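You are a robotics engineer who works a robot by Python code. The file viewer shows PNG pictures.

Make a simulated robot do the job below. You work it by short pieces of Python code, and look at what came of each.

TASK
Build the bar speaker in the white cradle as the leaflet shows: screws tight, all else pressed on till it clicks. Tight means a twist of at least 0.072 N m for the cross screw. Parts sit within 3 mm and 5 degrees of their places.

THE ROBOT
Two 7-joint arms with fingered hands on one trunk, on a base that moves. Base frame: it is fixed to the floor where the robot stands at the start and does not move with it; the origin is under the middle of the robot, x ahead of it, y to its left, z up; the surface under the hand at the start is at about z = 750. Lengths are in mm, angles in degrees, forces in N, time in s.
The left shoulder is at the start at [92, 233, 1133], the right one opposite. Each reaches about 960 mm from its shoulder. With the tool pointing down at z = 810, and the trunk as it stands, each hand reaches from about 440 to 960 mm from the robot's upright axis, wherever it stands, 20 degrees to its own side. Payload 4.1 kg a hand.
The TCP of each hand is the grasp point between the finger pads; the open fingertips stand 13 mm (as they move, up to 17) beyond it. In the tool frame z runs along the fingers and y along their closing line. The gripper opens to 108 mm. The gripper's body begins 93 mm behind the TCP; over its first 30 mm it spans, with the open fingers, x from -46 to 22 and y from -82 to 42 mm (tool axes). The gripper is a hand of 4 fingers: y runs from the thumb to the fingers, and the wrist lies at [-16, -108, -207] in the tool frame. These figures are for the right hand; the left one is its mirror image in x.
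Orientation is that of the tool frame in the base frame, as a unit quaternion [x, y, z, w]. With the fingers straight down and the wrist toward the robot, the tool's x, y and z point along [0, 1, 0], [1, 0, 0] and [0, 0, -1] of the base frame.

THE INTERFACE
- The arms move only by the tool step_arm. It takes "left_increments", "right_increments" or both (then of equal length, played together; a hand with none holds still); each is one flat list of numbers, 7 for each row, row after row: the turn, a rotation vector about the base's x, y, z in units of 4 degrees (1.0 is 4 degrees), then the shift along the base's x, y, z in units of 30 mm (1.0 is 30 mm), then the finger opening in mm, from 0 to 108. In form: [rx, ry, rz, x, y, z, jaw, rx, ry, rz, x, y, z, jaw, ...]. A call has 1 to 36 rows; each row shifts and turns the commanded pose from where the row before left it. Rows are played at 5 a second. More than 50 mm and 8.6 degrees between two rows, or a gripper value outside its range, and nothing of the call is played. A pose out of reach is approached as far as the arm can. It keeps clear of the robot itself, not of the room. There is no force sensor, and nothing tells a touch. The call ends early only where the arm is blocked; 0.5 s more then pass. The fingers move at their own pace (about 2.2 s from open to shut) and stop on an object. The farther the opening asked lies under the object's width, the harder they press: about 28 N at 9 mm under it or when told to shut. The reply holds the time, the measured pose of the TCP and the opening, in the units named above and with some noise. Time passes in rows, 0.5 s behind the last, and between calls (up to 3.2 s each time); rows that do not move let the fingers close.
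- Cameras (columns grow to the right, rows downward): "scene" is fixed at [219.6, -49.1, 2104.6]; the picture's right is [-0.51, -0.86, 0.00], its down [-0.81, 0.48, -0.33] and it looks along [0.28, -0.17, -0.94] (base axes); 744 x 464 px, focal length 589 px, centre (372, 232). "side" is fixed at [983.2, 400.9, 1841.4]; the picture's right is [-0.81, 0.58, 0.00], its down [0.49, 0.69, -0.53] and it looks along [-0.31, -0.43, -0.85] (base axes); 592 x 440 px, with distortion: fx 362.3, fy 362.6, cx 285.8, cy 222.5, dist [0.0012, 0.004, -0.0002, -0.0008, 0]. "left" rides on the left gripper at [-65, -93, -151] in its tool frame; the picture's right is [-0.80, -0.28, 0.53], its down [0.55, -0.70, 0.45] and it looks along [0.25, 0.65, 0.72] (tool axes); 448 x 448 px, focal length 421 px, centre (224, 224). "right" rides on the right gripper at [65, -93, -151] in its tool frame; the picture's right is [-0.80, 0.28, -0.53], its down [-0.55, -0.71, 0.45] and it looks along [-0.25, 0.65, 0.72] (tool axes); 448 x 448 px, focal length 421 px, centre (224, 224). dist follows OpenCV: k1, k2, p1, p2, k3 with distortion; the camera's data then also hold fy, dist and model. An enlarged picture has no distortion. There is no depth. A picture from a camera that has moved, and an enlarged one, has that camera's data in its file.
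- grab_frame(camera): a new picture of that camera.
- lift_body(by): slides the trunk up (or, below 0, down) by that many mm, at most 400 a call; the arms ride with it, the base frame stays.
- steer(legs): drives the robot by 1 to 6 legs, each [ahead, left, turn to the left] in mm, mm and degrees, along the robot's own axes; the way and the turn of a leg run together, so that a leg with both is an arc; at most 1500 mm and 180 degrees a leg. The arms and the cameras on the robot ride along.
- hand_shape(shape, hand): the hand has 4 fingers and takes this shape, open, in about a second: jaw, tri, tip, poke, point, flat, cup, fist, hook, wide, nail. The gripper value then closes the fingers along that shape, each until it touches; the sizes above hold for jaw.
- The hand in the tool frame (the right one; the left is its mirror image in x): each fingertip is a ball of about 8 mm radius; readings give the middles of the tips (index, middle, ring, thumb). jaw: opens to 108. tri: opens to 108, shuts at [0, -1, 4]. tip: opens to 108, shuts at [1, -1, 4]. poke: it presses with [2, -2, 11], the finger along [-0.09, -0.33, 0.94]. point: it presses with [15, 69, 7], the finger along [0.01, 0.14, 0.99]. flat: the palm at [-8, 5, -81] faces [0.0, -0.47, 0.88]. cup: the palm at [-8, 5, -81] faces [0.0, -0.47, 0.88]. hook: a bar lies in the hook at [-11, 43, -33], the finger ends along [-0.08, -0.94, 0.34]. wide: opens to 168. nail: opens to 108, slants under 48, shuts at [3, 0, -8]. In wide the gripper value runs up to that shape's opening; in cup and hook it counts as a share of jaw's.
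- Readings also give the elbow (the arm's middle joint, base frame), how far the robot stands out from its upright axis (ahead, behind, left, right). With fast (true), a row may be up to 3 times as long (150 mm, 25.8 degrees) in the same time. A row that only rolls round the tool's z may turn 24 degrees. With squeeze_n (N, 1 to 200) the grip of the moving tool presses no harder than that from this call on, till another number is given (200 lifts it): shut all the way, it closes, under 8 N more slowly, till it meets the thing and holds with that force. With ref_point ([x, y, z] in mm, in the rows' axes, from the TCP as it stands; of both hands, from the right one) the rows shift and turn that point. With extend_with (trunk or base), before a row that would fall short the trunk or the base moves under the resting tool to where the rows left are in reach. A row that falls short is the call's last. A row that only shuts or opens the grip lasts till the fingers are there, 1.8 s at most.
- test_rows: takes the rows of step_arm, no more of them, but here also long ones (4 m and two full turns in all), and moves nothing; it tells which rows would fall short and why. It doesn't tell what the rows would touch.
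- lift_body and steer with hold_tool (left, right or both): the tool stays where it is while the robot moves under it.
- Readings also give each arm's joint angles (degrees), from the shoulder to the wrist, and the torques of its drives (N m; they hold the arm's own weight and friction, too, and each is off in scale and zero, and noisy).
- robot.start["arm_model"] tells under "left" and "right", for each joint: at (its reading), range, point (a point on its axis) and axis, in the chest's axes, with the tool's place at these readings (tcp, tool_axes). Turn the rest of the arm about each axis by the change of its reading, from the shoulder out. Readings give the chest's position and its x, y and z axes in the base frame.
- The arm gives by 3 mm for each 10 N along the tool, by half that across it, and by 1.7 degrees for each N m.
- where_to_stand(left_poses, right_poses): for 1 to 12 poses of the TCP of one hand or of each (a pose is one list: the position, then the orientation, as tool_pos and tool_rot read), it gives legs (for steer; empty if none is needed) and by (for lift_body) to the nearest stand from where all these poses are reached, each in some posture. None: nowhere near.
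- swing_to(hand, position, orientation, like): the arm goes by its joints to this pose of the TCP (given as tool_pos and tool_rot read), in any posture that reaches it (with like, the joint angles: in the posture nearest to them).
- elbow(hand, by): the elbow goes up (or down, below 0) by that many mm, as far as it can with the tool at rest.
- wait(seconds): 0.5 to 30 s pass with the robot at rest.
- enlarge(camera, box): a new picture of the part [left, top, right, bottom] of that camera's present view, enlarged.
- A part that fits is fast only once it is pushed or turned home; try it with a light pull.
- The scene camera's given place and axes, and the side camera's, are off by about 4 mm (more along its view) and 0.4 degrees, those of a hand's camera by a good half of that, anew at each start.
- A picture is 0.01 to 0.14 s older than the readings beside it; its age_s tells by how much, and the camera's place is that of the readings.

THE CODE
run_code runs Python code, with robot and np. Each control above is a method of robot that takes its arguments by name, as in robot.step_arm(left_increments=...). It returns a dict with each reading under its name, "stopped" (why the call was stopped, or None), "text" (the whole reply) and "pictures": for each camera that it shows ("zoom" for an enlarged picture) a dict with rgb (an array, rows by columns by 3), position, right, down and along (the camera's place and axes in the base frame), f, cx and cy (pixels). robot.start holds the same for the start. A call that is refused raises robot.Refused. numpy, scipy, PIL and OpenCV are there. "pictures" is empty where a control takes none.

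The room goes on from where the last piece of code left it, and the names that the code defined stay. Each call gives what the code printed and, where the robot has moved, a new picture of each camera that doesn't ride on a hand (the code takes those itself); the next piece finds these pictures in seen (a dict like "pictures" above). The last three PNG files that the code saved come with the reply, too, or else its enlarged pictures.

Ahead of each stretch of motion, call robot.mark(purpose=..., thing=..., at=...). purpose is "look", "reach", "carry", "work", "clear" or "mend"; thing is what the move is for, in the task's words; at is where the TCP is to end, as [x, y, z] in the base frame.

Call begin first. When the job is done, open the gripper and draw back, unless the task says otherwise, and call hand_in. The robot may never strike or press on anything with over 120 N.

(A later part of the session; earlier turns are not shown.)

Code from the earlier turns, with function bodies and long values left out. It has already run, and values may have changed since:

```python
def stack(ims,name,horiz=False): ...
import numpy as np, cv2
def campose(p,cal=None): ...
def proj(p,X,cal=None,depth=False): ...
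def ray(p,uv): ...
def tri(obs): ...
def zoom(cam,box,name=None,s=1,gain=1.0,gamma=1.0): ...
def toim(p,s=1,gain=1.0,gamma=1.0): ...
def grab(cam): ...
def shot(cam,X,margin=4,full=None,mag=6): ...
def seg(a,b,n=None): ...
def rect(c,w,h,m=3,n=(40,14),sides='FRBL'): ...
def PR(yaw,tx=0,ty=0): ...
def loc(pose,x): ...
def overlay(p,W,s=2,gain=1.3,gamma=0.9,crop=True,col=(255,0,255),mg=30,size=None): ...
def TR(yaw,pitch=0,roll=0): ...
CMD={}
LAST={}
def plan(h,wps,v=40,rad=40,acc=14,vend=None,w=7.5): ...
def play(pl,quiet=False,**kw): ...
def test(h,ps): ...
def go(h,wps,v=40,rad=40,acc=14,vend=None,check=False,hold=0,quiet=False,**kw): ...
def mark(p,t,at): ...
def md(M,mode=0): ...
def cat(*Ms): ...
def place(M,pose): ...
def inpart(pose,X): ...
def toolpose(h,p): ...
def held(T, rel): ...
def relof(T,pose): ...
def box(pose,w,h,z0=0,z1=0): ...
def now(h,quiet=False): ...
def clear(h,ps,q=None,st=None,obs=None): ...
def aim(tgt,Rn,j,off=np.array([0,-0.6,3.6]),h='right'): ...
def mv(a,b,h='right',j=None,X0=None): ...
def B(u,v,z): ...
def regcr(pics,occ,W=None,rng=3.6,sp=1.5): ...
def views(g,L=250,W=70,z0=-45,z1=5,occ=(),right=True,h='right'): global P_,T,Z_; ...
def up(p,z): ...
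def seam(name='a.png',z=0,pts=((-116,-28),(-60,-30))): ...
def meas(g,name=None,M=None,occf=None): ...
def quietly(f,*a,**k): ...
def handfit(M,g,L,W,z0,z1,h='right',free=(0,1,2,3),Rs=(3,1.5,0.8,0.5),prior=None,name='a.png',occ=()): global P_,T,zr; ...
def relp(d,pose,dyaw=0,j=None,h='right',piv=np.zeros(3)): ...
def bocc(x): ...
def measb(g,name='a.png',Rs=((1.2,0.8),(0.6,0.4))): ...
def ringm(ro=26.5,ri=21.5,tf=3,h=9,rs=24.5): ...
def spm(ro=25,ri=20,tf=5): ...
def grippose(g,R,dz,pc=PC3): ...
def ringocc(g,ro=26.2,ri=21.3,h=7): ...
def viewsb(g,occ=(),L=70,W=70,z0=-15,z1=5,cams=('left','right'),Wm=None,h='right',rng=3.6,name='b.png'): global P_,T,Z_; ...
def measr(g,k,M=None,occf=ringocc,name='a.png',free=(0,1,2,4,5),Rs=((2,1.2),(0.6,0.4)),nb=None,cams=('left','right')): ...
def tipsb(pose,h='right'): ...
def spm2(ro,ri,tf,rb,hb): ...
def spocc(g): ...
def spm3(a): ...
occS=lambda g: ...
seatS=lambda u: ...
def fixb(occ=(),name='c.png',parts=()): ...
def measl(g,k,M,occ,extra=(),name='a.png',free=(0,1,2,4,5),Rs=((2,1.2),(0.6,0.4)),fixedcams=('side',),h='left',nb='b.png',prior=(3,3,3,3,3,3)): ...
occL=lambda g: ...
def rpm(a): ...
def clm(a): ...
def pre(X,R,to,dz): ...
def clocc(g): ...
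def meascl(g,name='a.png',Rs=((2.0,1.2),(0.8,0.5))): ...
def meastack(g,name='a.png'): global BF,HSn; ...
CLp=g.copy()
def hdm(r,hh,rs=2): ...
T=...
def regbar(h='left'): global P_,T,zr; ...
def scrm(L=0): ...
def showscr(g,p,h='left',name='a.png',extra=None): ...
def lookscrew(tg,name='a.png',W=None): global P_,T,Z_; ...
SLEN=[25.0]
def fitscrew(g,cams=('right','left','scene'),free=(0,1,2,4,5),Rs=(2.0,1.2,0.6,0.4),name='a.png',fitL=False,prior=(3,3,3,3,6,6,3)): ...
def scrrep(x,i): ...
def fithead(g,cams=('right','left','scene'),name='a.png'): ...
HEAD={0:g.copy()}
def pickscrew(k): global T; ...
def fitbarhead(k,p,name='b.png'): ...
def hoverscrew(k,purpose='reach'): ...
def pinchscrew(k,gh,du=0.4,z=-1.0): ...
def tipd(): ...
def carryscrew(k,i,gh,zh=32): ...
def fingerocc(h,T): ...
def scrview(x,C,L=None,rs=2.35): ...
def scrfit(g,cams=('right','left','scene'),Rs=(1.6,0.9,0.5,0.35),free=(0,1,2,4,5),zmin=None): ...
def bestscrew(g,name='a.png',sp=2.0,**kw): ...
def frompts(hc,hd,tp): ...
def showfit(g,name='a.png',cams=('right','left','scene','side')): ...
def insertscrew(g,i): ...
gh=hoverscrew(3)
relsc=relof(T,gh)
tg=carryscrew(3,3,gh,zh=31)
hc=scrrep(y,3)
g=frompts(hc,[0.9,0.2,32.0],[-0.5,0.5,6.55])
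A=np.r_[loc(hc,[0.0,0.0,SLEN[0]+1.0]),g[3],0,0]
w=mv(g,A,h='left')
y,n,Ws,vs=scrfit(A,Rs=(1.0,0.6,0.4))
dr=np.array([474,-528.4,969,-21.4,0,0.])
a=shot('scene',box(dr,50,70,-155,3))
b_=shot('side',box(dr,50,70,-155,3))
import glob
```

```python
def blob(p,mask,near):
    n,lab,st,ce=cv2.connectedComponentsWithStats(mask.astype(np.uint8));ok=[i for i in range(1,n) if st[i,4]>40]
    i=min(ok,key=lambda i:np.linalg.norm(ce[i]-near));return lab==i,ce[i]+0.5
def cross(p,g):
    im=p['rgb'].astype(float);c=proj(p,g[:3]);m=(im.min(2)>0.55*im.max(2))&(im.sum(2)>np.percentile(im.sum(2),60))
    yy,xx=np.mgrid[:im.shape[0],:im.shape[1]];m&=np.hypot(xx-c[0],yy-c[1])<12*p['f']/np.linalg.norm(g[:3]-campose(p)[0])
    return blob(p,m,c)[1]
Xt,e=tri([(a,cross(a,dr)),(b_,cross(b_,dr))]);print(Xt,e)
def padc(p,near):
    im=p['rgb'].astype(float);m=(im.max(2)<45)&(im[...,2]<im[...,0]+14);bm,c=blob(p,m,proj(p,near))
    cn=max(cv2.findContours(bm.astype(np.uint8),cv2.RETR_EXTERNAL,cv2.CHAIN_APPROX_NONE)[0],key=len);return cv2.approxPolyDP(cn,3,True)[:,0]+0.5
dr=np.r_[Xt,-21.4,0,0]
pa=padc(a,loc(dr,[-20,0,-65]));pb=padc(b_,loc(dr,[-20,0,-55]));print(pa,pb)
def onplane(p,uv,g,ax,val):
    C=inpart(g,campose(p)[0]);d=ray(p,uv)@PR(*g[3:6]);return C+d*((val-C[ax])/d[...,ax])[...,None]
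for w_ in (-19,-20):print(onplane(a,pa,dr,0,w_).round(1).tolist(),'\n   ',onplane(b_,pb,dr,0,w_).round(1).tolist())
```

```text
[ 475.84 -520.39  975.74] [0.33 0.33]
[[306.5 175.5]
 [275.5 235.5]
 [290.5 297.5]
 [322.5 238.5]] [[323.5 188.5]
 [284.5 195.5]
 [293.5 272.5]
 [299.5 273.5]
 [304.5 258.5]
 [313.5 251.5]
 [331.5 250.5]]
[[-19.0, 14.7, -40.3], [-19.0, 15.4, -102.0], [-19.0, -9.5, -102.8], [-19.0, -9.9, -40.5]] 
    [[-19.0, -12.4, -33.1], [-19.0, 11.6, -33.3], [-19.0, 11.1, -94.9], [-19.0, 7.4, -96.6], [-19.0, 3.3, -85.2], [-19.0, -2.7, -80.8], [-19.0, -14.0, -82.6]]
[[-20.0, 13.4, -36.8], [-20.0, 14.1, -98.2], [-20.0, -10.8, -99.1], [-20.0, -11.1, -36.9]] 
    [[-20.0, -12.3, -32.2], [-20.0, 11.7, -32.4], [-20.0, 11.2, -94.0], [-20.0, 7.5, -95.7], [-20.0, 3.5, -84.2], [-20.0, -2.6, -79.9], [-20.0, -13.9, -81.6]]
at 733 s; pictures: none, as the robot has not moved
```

```python
def vcam(X,R,h='left'):
    sg=-1 if h=='left' else 1;C=X+R@[sg*65,-93,-151];Rc=R@np.array([[-0.80,sg*0.28,-sg*0.53],[-sg*0.55,-0.705,0.45],[-sg*0.25,0.65,0.72]]).T
    return lambda P:(lambda c:(np.c_[421*c[:,0]/c[:,2]+224,421*c[:,1]/c[:,2]+224].round(),c[:,2].round()))((np.atleast_2d(P)-C)@Rc)
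Ph=np.array([HEAD[i][:3] for i in range(4)])
for d,yw in (((-150,-50,45),-90),((-140,-70,40),-80),((-130,-80,35),-70),((-150,-40,50),-95)):
    f=vcam(loc(CLp,d),TR(yw));print(d,yw,f(Ph)[0].tolist(),f(Ph)[1],f(Ph+[0,0,50])[0].tolist())
Rd=TR(68.6);PCd=np.array([-0.5,-0.5,3.6])
Xg=grippose(dr,Rd,-54,PCd)
pr_=plan('right',[(B(230,560,1000),TR(58),62),(Xg+[0,0,85],Rd,60),(Xg+[0,0,30],Rd,60)],v=35,rad=30,vend=5)
print(test('right',pr_+plan('right',[(Xg,Rd,60)])[-1:]),len(pr_));clear('right',pr_)
```

```text
(-150, -50, 45) -90 [[187.0, 112.0], [225.0, 95.0], [178.0, 191.0], [221.0, 176.0]] [341. 324. 301. 284.] [[146.0, 68.0], [186.0, 46.0], [130.0, 151.0], [176.0, 131.0]]
(-140, -70, 40) -80 [[196.0, 100.0], [235.0, 87.0], [173.0, 184.0], [215.0, 175.0]] [333. 313. 300. 280.] [[155.0, 53.0], [196.0, 35.0], [124.0, 142.0], [168.0, 129.0]]
(-130, -80, 35) -70 [[215.0, 83.0], [255.0, 76.0], [179.0, 171.0], [219.0, 170.0]] [320. 298. 295. 272.] [[175.0, 32.0], [216.0, 19.0], [130.0, 127.0], [171.0, 122.0]]
(-150, -40, 50) -95 [[184.0, 124.0], [221.0, 105.0], [183.0, 201.0], [225.0, 182.0]] [345. 330. 302. 286.] [[143.0, 82.0], [183.0, 58.0], [135.0, 162.0], [181.0, 138.0]]
every row is in reach
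right fingertips at the last pose, as now bent (base frame): [[483.0, -476.0, 920.0], [501.0, -483.0, 920.0], [499.0, -536.0, 984.0], [465.0, -563.0, 921.0]] 11
clear {'yellow': (31, 5, 10), 'blue': (-39, 5, 10), 'leaf1': (364, 5, 3), 'leaf2': (157, 5, 10)} q [ 86.  77. -84. 113. 121. -47. -36.] err 0.0 margin 31 elbow [ 153. -777. 1240.]
at 733 s; pictures: scene, side
```

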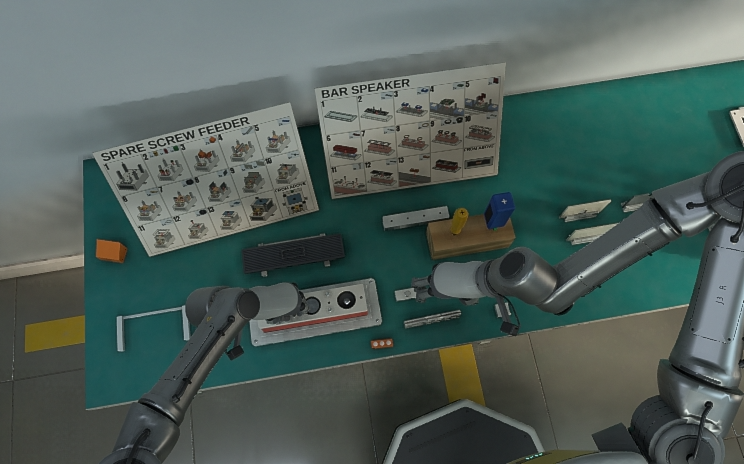

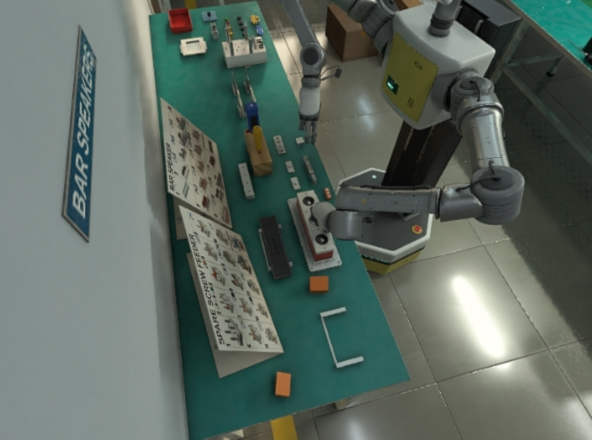

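```python
import time,inspect
pS=grab('scene');pD=grab('side');pr=now('right');pl=now('left')
stack([toim(pS,1.5),toim(pD,1.58)],'a.png',True)
stack([toim(pr,1.8),toim(pl,1.8)],'b.png',True)
X=box(dr,60,60,-220,5)
stack([toim(shot(c,X),1) for c in ('scene','side')],'c.png',True)
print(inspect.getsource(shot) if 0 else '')
```

```text
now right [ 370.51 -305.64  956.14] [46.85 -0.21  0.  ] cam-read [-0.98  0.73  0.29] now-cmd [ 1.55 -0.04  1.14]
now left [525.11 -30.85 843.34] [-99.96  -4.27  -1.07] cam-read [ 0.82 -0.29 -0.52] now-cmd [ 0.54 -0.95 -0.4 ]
at 733 s; pictures: b.png, c.png
```

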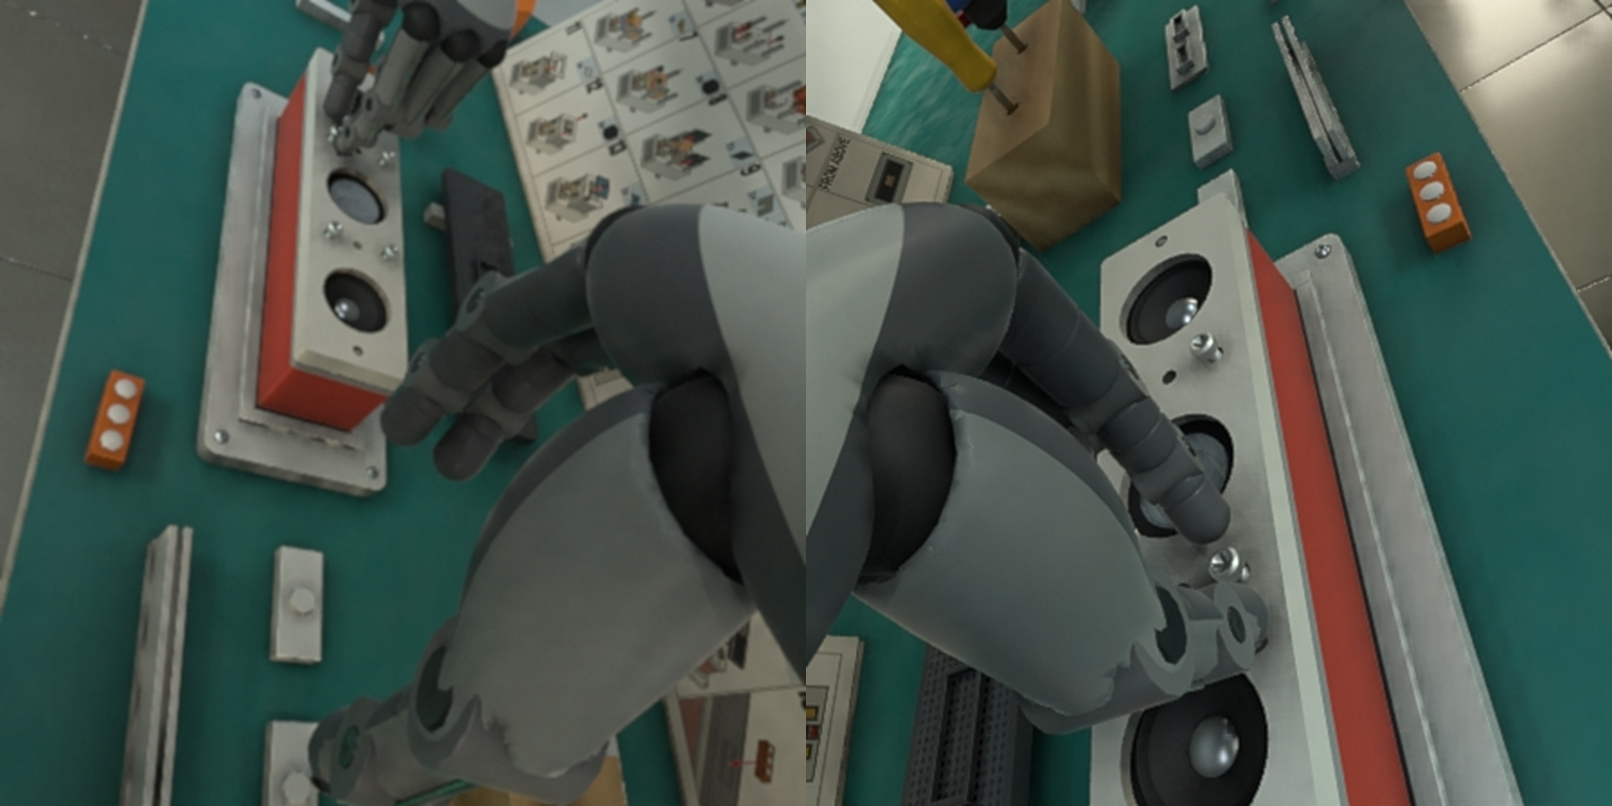

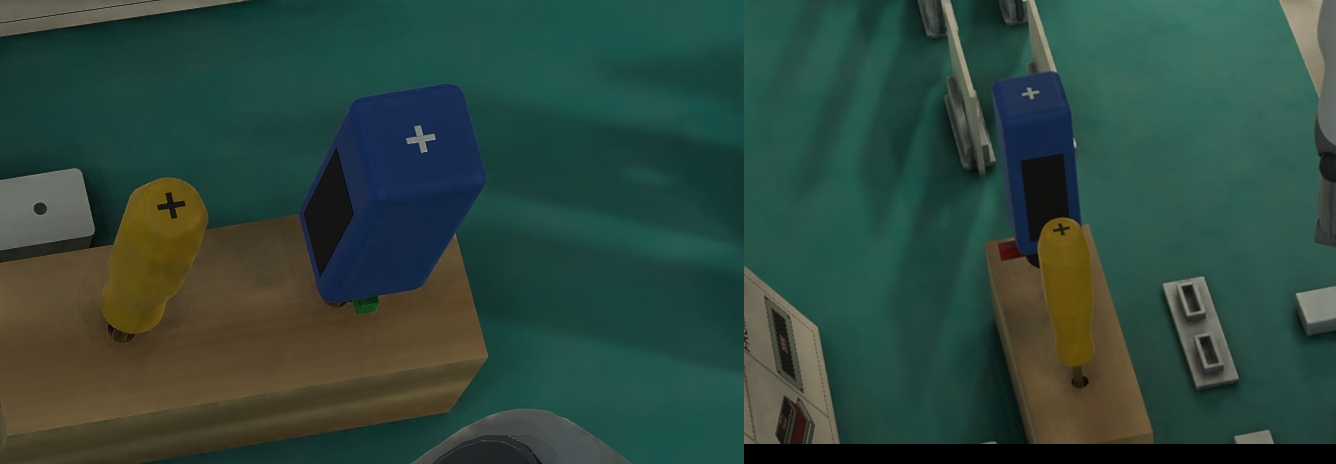

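```python
stack([toim(pS,1.5),toim(pD,1.58)],'a.png',True)
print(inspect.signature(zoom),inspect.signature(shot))
print(proj(pS,B(-120,800,850)),proj(pS,B(100,800,850)))
```

```text
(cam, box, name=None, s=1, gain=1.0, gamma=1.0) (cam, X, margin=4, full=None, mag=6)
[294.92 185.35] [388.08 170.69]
at 733 s; pictures: none, as the robot has not moved
```

View a.png

```text
The path a.png is not an absolute path, it should start with `/`. Maybe you meant /a.png?
```

```python
import os
print(os.getcwd())
toim(pS,2.0).save('s1.png')
q=robot.enlarge(camera='scene',box=[200,90,324,200])['pictures']['zoom'];toim(q,2,1.3).save('s2.png')
q=robot.enlarge(camera='scene',box=[300,90,424,200])['pictures']['zoom'];toim(q,2,1.3).save('s3.png')
```

```text
/workdir/runs/start0
at 733 s; pictures: s1.png, s2.png, s3.png
```

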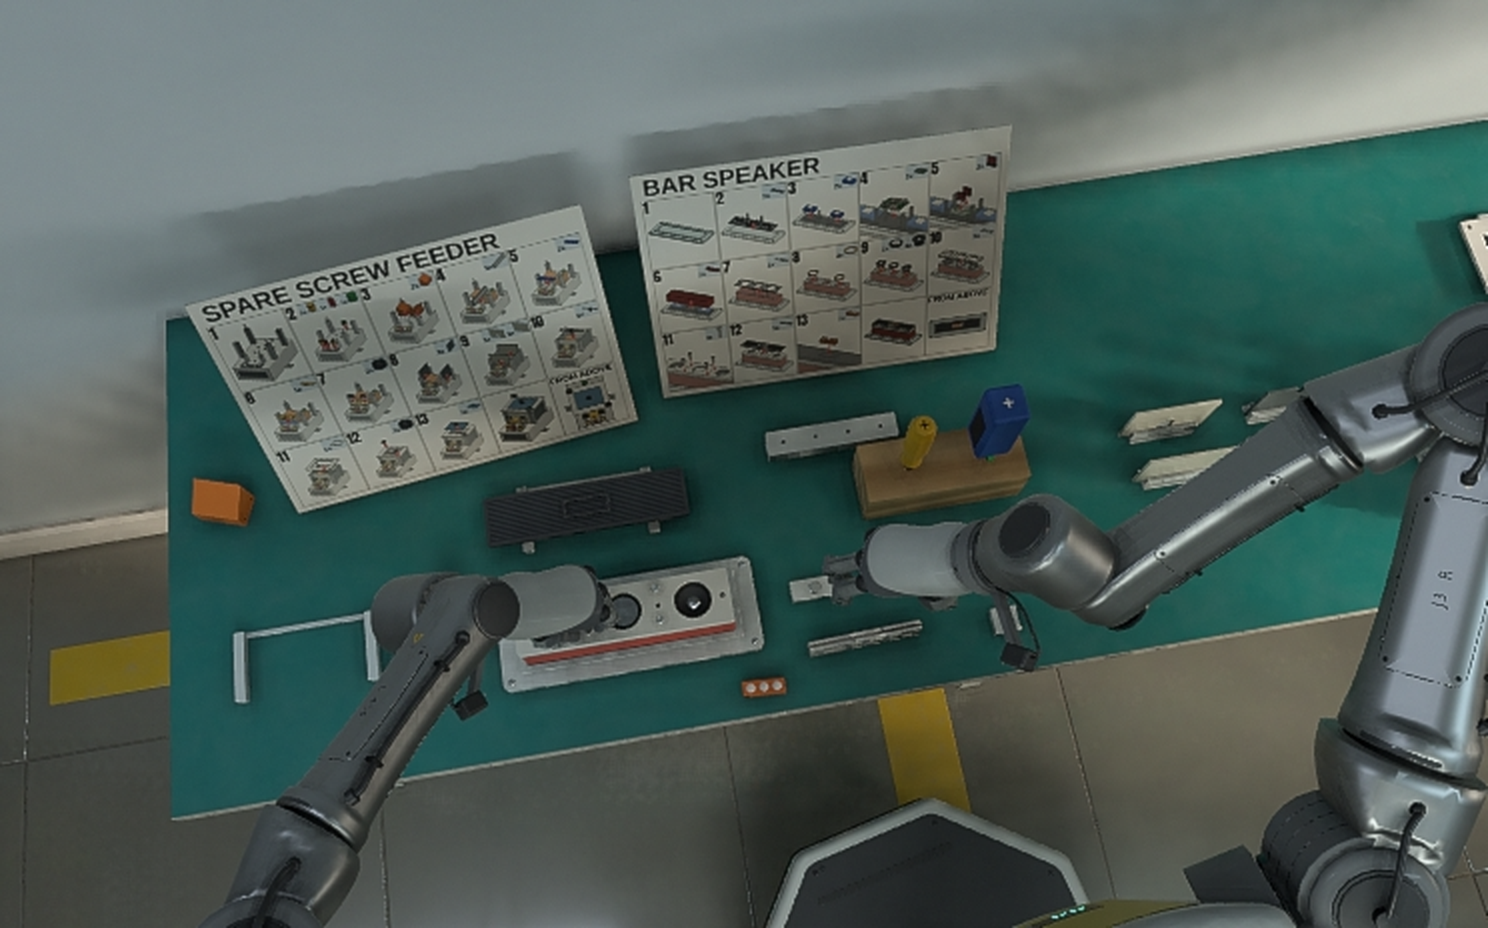

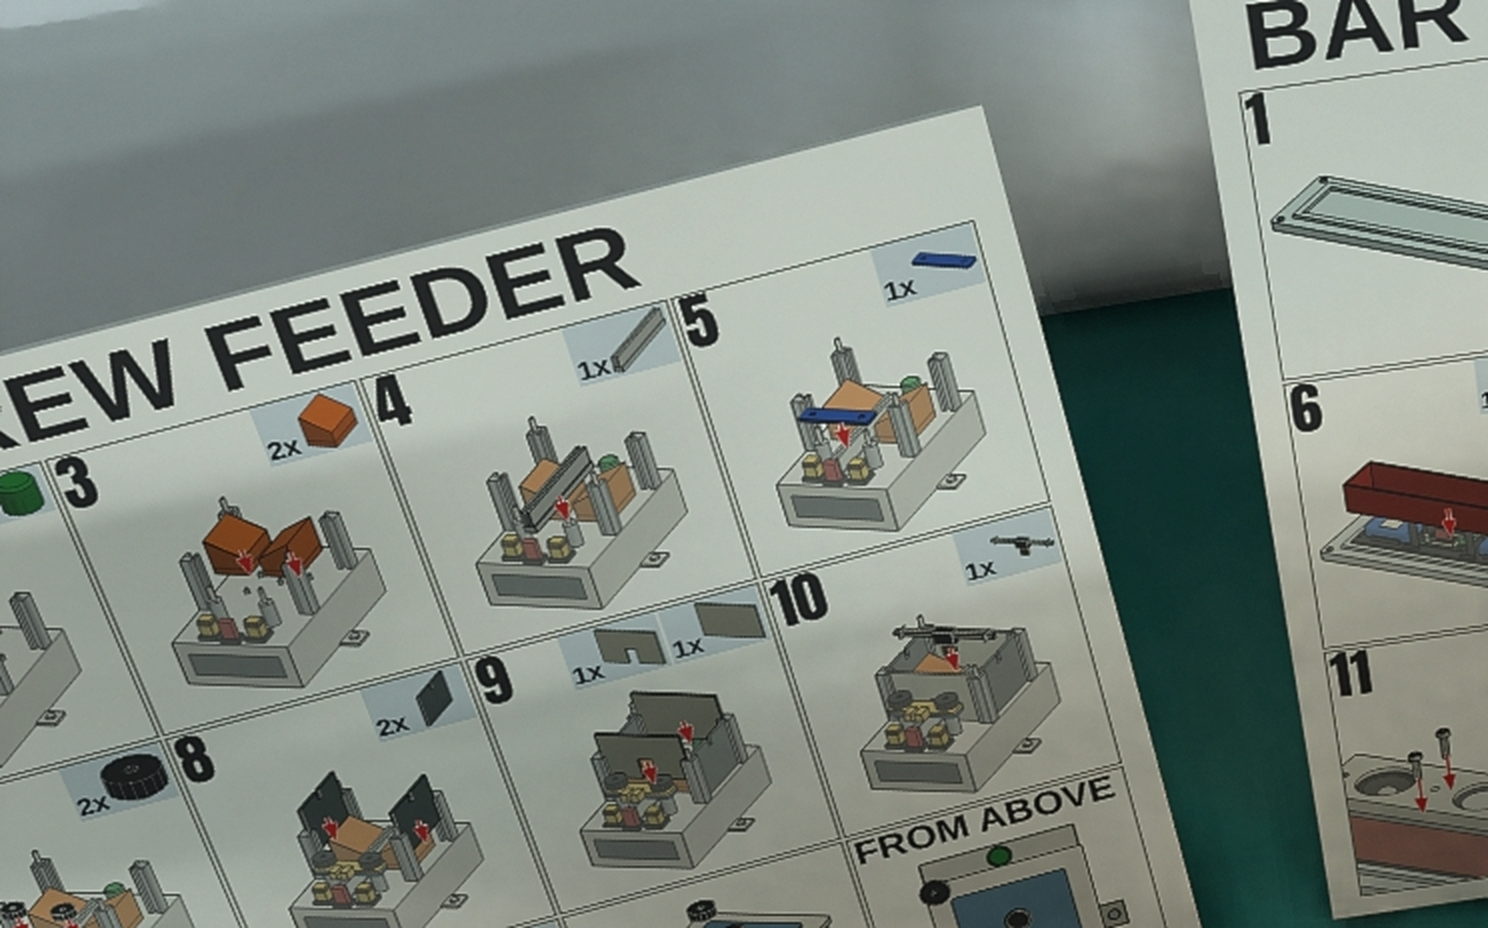

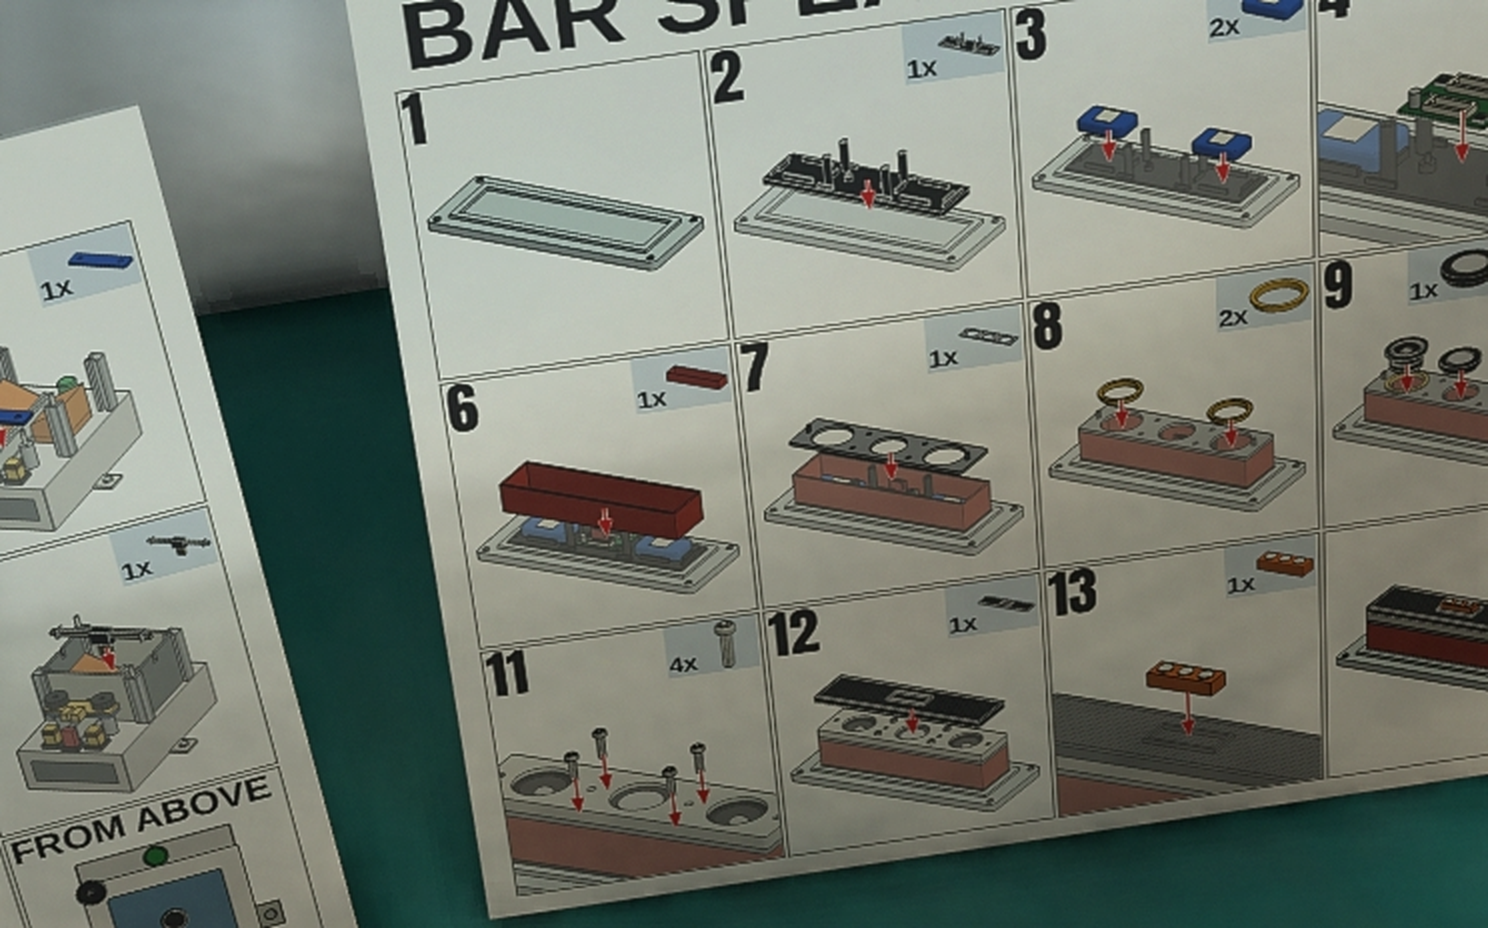

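```python
ims=[]
for c in ('scene','side'):
    q=shot(c,box(dr,70,70,-170,-60),mag=12);print(q['rgb'].shape,q['f']);ims.append(toim(q,1.6,1.6,0.8))
stack(ims,'a.png',False)
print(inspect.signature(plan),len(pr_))
for p in pr_: print(p[0].round(1),round(np.degrees(np.arctan2(p[1][1,1],p[1][0,1])),1),round(p[2],1))
```

```text
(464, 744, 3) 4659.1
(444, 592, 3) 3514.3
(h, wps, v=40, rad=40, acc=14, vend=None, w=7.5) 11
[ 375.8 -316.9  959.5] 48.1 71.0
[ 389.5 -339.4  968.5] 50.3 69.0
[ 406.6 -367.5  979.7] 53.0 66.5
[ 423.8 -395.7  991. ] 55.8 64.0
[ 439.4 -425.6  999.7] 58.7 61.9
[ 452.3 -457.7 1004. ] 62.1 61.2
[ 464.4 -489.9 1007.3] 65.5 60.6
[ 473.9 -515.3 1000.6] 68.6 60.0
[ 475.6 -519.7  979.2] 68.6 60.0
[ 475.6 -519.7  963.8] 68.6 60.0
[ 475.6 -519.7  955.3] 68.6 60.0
at 733 s; pictures: a.png
```

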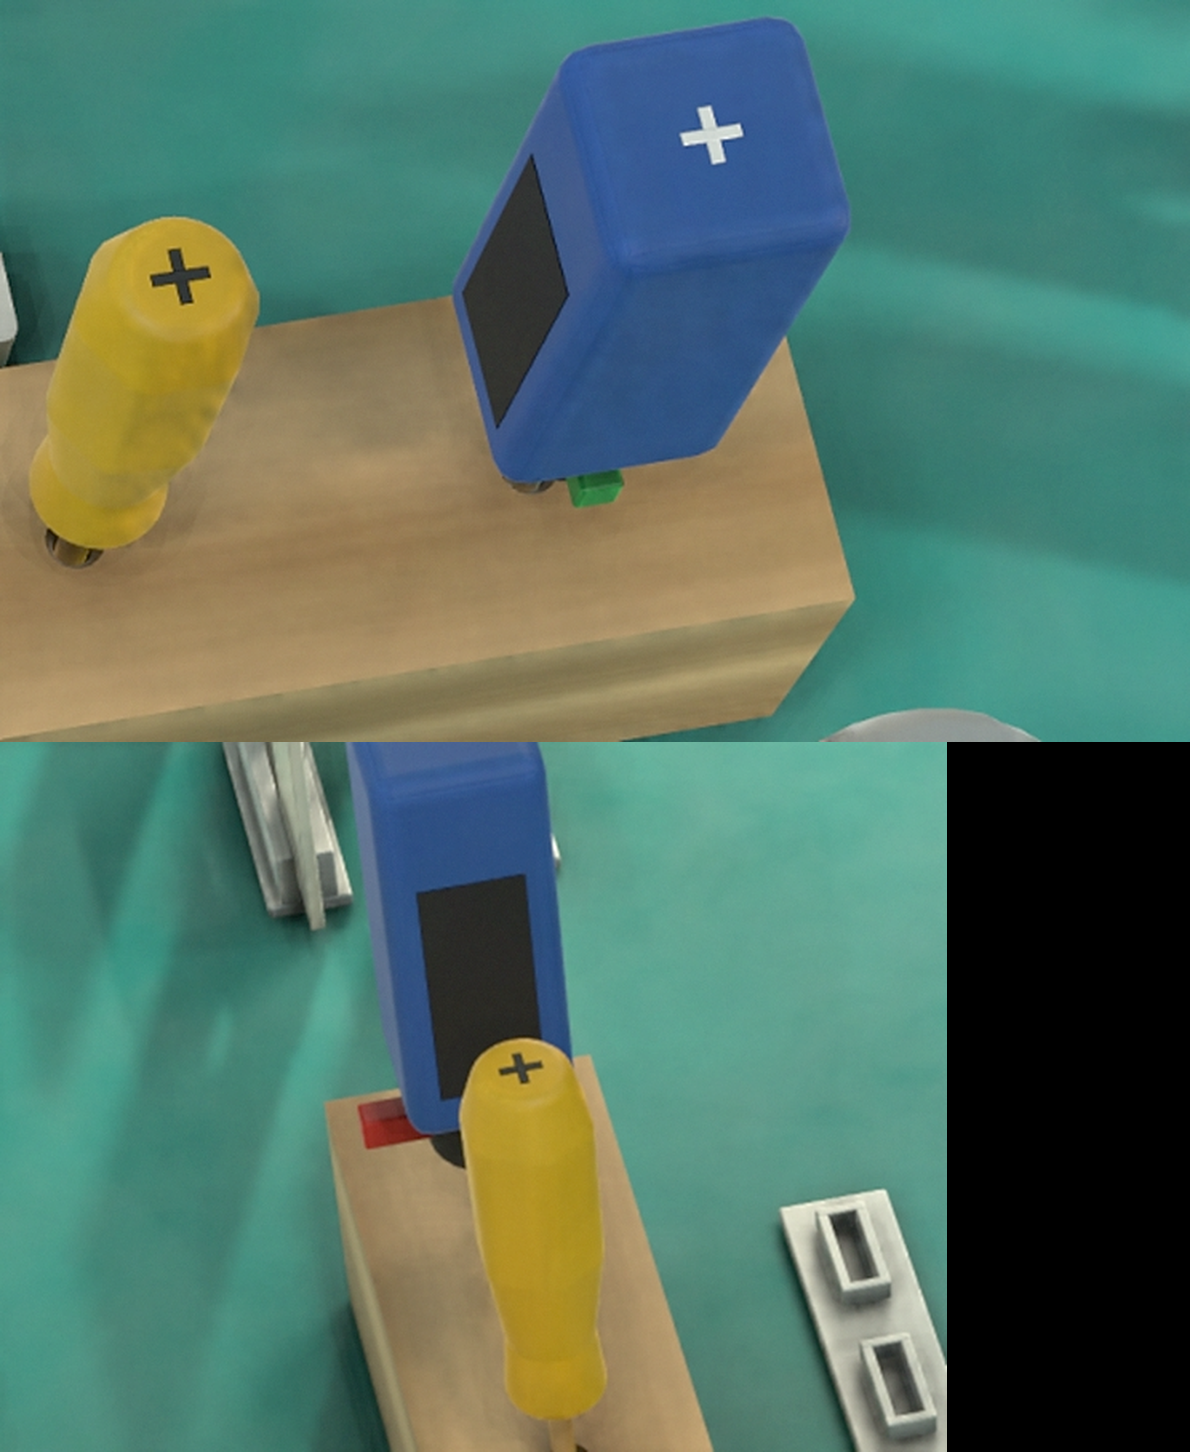

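```python
Xl,Rl,_=CMD['left']
Xw=loc(CLp,(-140,-70,40));Rw=TR(-80)
pl_=plan('left',[(Xl+[0,0,42],Rl,17),(Xw,Rw,17)],v=30,rad=14)
for p in pl_: print(inpart(CLp,p[0]).round(1),round(np.degrees(np.arctan2(p[1][1,1],p[1][0,1])),1),round(p[2],1))
print(test('left',pl_));print(test('right',pr_))
clear('left',pl_);clear('right',pr_)
print(vcam(Xw,Rw)(np.array([HEAD[i][:3] for i in range(4)])))
print(LAST['right_fingertips'],LAST['left_fingertips'])
```

```text
[-41.3 -18.1  25.8] -100.0 17.0
[-42.3 -18.6  48.7] -100.0 17.0
[-61.9 -28.9  52.5] -95.8 17.0
[-85.6 -41.4  48.7] -91.0 17.0
[-109.2  -53.8   44.9] -86.2 17.0
[-129.5  -64.5   41.7] -82.1 17.0
[-140.  -70.   40.] -80.0 17.0
every row is in reach
left fingertips at the last pose, as now bent (base frame): [[514.0, 67.0, 866.0], [521.0, 86.0, 927.0], [538.0, 92.0, 935.0], [510.0, 96.0, 867.0]]
every row is in reach
right fingertips at the last pose, as now bent (base frame): [[483.0, -476.0, 950.0], [501.0, -483.0, 950.0], [499.0, -536.0, 1014.0], [465.0, -563.0, 951.0]]
clear {'yellow': (357, 5, 0), 'blue': (431, 5, 0), 'leaf1': (227, 5, 0), 'leaf2': (286, 5, 0)} q [ 65.  91. -77. 116. 121. -43. -48.] err 0.0 margin 28 elbow [ 239.  357. 1205.]
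clear {'yellow': (31, 5, 10), 'blue': (-39, 5, 10), 'leaf1': (364, 5, 3), 'leaf2': (157, 5, 10)} q [ 86.  77. -84. 113. 121. -47. -36.] err 0.0 margin 31 elbow [ 153. -777. 1240.]
(array([[196., 100.],
       [235.,  87.],
       [173., 184.],
       [215., 175.]]), array([333., 313., 300., 280.]))
[[11.2, 42.7, 3.7], [-9.5, 43.0, 4.3], [-27.1, -7.1, -60.4], [-4.9, -43.6, 2.6]] [[-1.6, 14.0, 4.0], [8.5, -3.9, -57.5], [27.1, -6.6, -65.4], [0.2, -16.3, 2.7]]
at 733 s; pictures: scene, side
```

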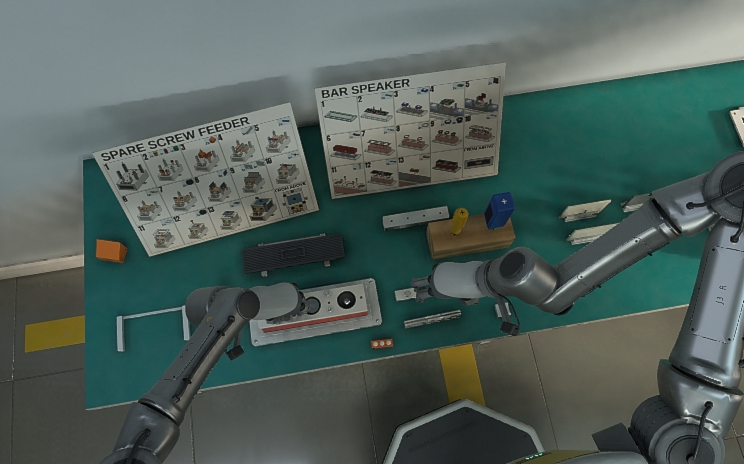

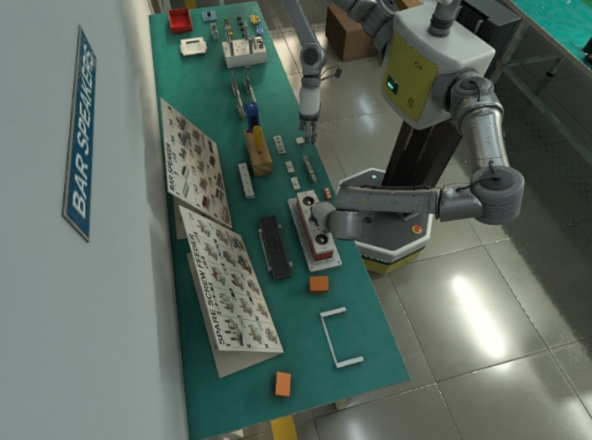

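```python
mark('clear','cross screw',Xw)
r=play({'left':pl_},True)
PCd=np.array([1.0,-0.5,3.6]);Xg=grippose(dr,Rd,-54,PCd)
pr_=plan('right',[(B(230,560,1000),TR(57),63),(Xg+[0,0,88],Rd,60),(Xg+[0,0,40],Rd,60)],v=36,rad=25)
for p in pr_: print(p[0].round(1),round(np.degrees(np.arctan2(p[1][1,1],p[1][0,1])),1),round(p[2],1))
print(test('right',pr_))
```

```text
[ 375.5 -316.3  959.3] 47.9 71.1
[ 388.4 -337.5  967.7] 49.8 69.5
[ 405.4 -365.5  978.9] 52.3 67.2
[ 422.5 -393.5  990.1] 54.8 65.0
[ 438.5 -422.8  999.6] 57.4 62.9
[ 451.5 -454.5 1004.7] 61.1 61.9
[ 463.9 -486.6 1008.9] 64.8 61.0
[ 475.6 -516.8 1004.1] 68.6 60.0
[ 477.  -520.3  978.6] 68.6 60.0
[ 477.  -520.3  965.3] 68.6 60.0
every row is in reach
right fingertips at the last pose, as now bent (base frame): [[484.0, -476.0, 960.0], [502.0, -483.0, 960.0], [500.0, -536.0, 1024.0], [466.0, -563.0, 961.0]]
at 735 s; pictures: scene, side
```

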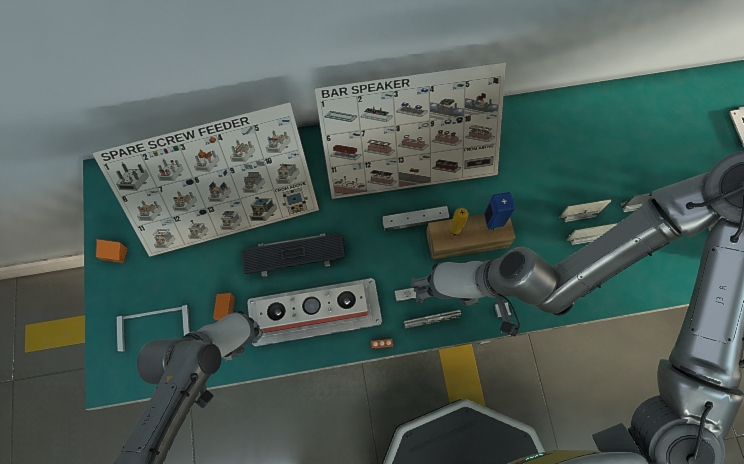

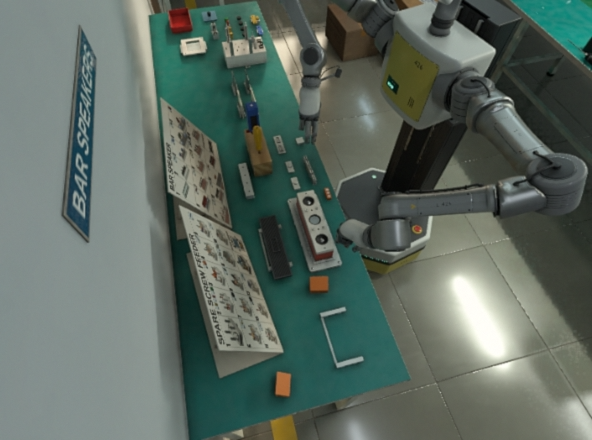

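```python
mark('reach','power screwdriver',Xg)
r=play({'right':pr_},True)
pr=now('right');T=toolpose('right',pr)
MD=cat(rect((0,0,-3),42,36,m=6,n=(14,12)))
Wd=box(dr,42,36,-112,0)
toim(pr,2,1.3).save('a.png')
stack([toim(shot(c,box(dr,120,120,-160,20)),1.2,1.3) for c in ('scene','side')],'b.png',True)
print(inpart(dr,np.array(LAST['right_fingertips'])@T[1].T+T[0]).round(1))
```

```text
now right [ 477.24 -518.71  964.96] [68.73 -0.08  0.08] cam-read [ 1.09  2.18 -0.27] now-cmd [ 0.28  1.58 -0.38]
[[-41.1  -8.5 -15. ]
 [-40.9   9.6 -15.1]
 [  5.2  27.7  49. ]
 [ 34.9   4.9 -14.9]]
at 738 s; pictures: scene, side, a.png, b.png
```

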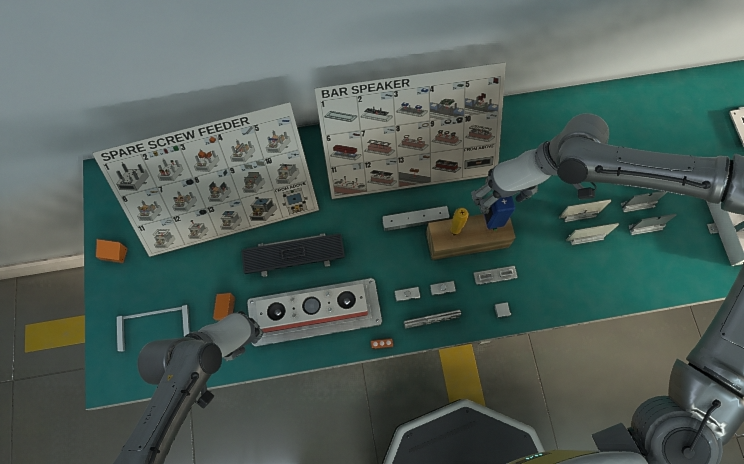

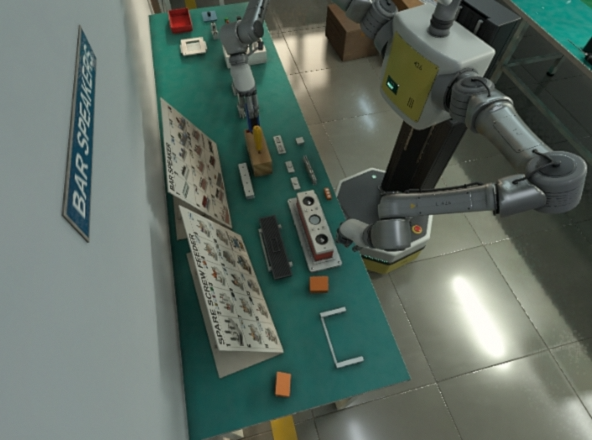

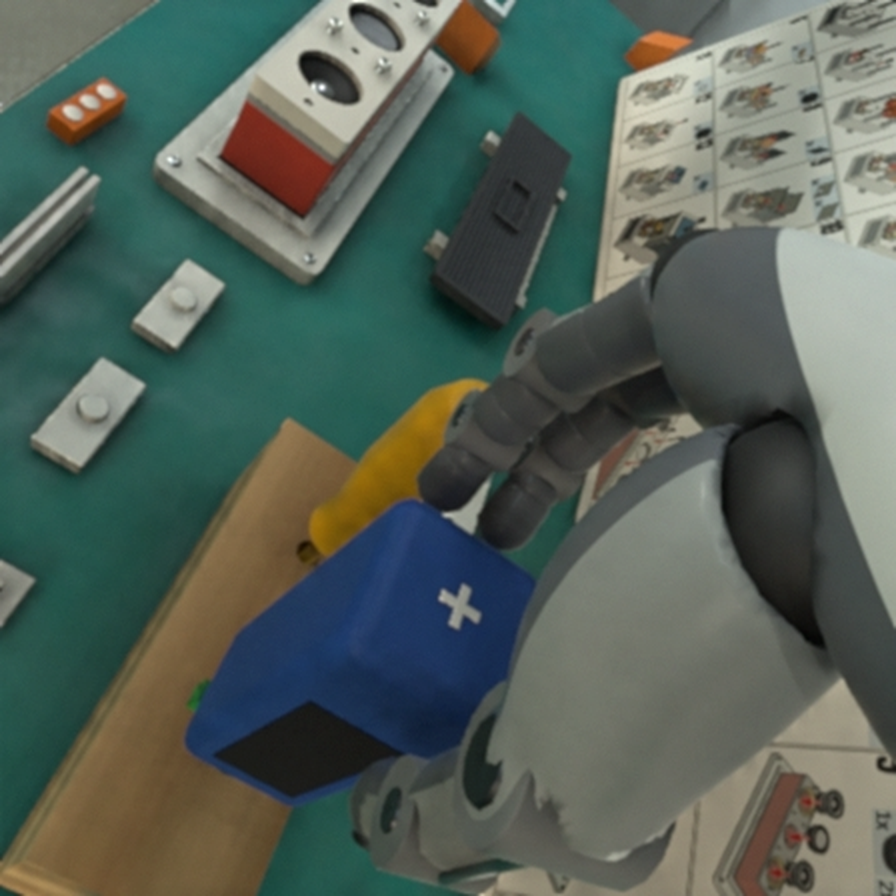

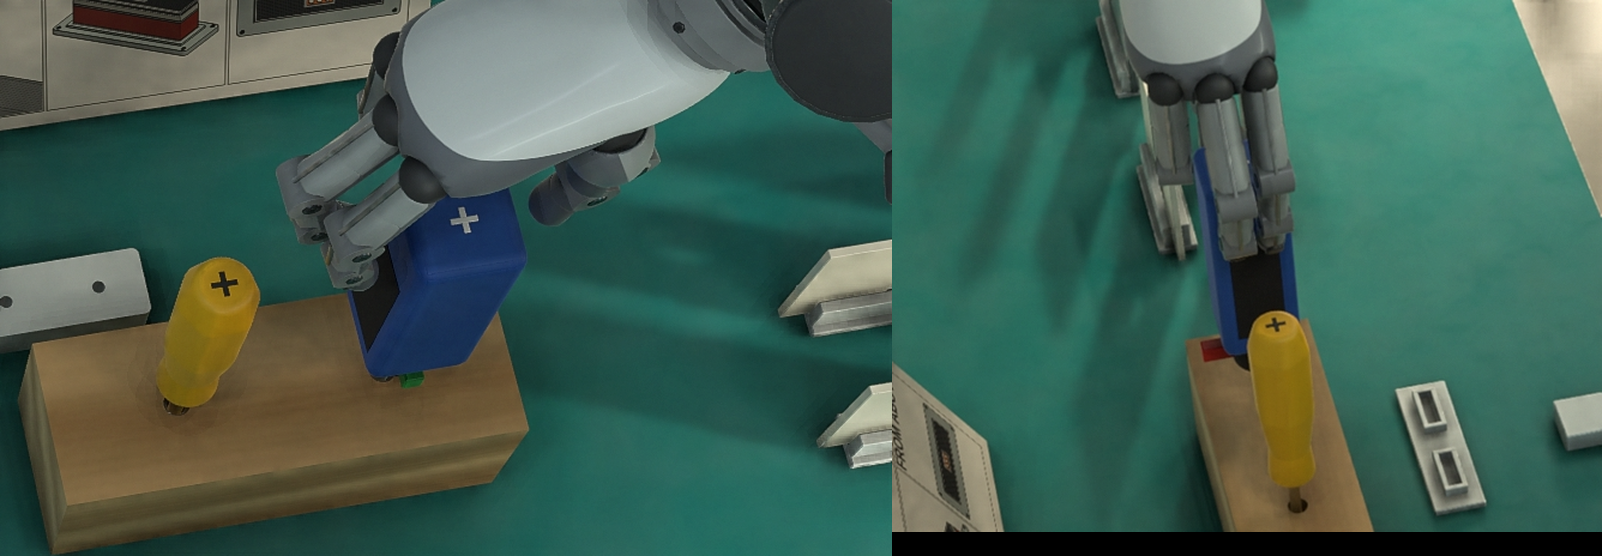

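```python
zr=shot('right',box(dr,60,60,-140,5),full=pr);zs=shot('scene',box(dr,60,60,-160,5));zd=shot('side',box(dr,60,60,-160,5))
cr_=cross(zr,dr);cs_=cross(zs,dr)
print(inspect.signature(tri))
try:
    X=tri([(zr,cr_),(zs,cs_)]);print(X)
except Exception as e:
    print(e)
print(onplane(zr,cr_,dr,2,0).round(2),onplane(zs,cs_,dr,2,0).round(2))
pc_=padc(zr,loc(dr,[21,0,-60]));print(pc_);print(onplane(zr,pc_,dr,0,21).round(1))
pc2=padc(zd,loc(dr,[-21,0,-60]));print(onplane(zd,pc2,dr,0,-21).round(1))
Wd=place(cat(md(seg((21,-12,-31),(21,12,-31),10)),md(seg((21,-12,-31),(21,-12,-93),20)),md(seg((21,12,-31),(21,12,-93),20)),md(seg((21,-12,-93),(21,12,-93),10)),rect((0,0,0),42,36,m=3,n=(14,12)),rect((0,0,-112),42,36,m=3,n=(14,12))),dr)
overlay(zr,Wd,s=2,crop=False).save('a.png')
```

```text
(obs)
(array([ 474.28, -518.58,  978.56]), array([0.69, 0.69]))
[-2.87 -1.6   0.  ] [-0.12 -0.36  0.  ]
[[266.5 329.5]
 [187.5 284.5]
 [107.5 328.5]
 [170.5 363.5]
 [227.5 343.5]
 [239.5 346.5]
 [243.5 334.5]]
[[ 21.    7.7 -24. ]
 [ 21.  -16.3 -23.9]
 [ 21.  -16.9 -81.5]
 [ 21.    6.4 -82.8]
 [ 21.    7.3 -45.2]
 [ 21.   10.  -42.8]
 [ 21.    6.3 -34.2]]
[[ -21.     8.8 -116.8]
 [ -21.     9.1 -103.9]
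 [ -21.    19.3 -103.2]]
at 738 s; pictures: a.png
```

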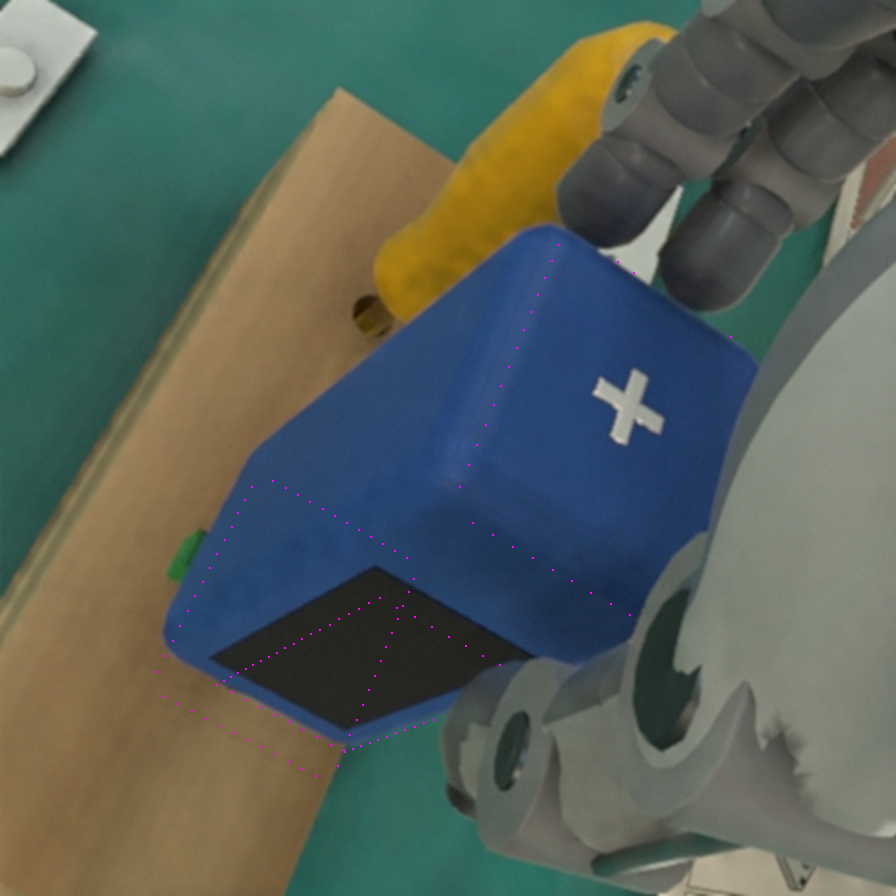

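```python
dr2=np.r_[loc(dr,[-2.5,-1.6,0.3]),dr[3:]]
Xn,Rn,_=aim(loc(dr2,[0,0,-53]),TR(68.6),46,off=PCd)
ps=plan('right',[(Xn,Rn,46)],v=16)
for p in ps: print(inpart(dr2,p[0]).round(1),round(p[2],1))
print(test('right',ps))
r=play({'right':ps},True)
pr=now('right');T=toolpose('right',pr);print(inpart(dr2,np.array(LAST['right_fingertips'])@T[1].T+T[0]).round(1))
zr=shot('right',box(dr,60,60,-140,5),full=pr)
print(onplane(zr,cross(zr,dr2),dr2,2,0).round(2))
toim(pr,2,1.3).save('a.png')
stack([toim(shot(c,box(dr,90,90,-160,20)),1.2,1.3) for c in ('scene','side')],'b.png',True)
```

```text
[  2.1   2.2 -22.5] 55.7
[  2.2   1.6 -37.1] 50.3
[  2.3   1.2 -48.9] 46.0
every row is in reach
right fingertips at the last pose, as now bent (base frame): [[482.0, -481.0, 922.0], [499.0, -488.0, 922.0], [499.0, -537.0, 986.0], [466.0, -557.0, 923.0]]
now right [ 476.95 -519.55  925.81] [68.72 -0.12  0.1 ] cam-read [ 0.1  -0.3   1.41] now-cmd [ 1.4   0.5  -1.35]
[[-29.9  -8.1 -54.2]
 [-28.1  10.6 -53.3]
 [  9.7  30.2   9.1]
 [ 32.8   5.  -52.8]]
[-1.1  -2.65  0.  ]
at 740 s; pictures: scene, side, a.png, b.png
```

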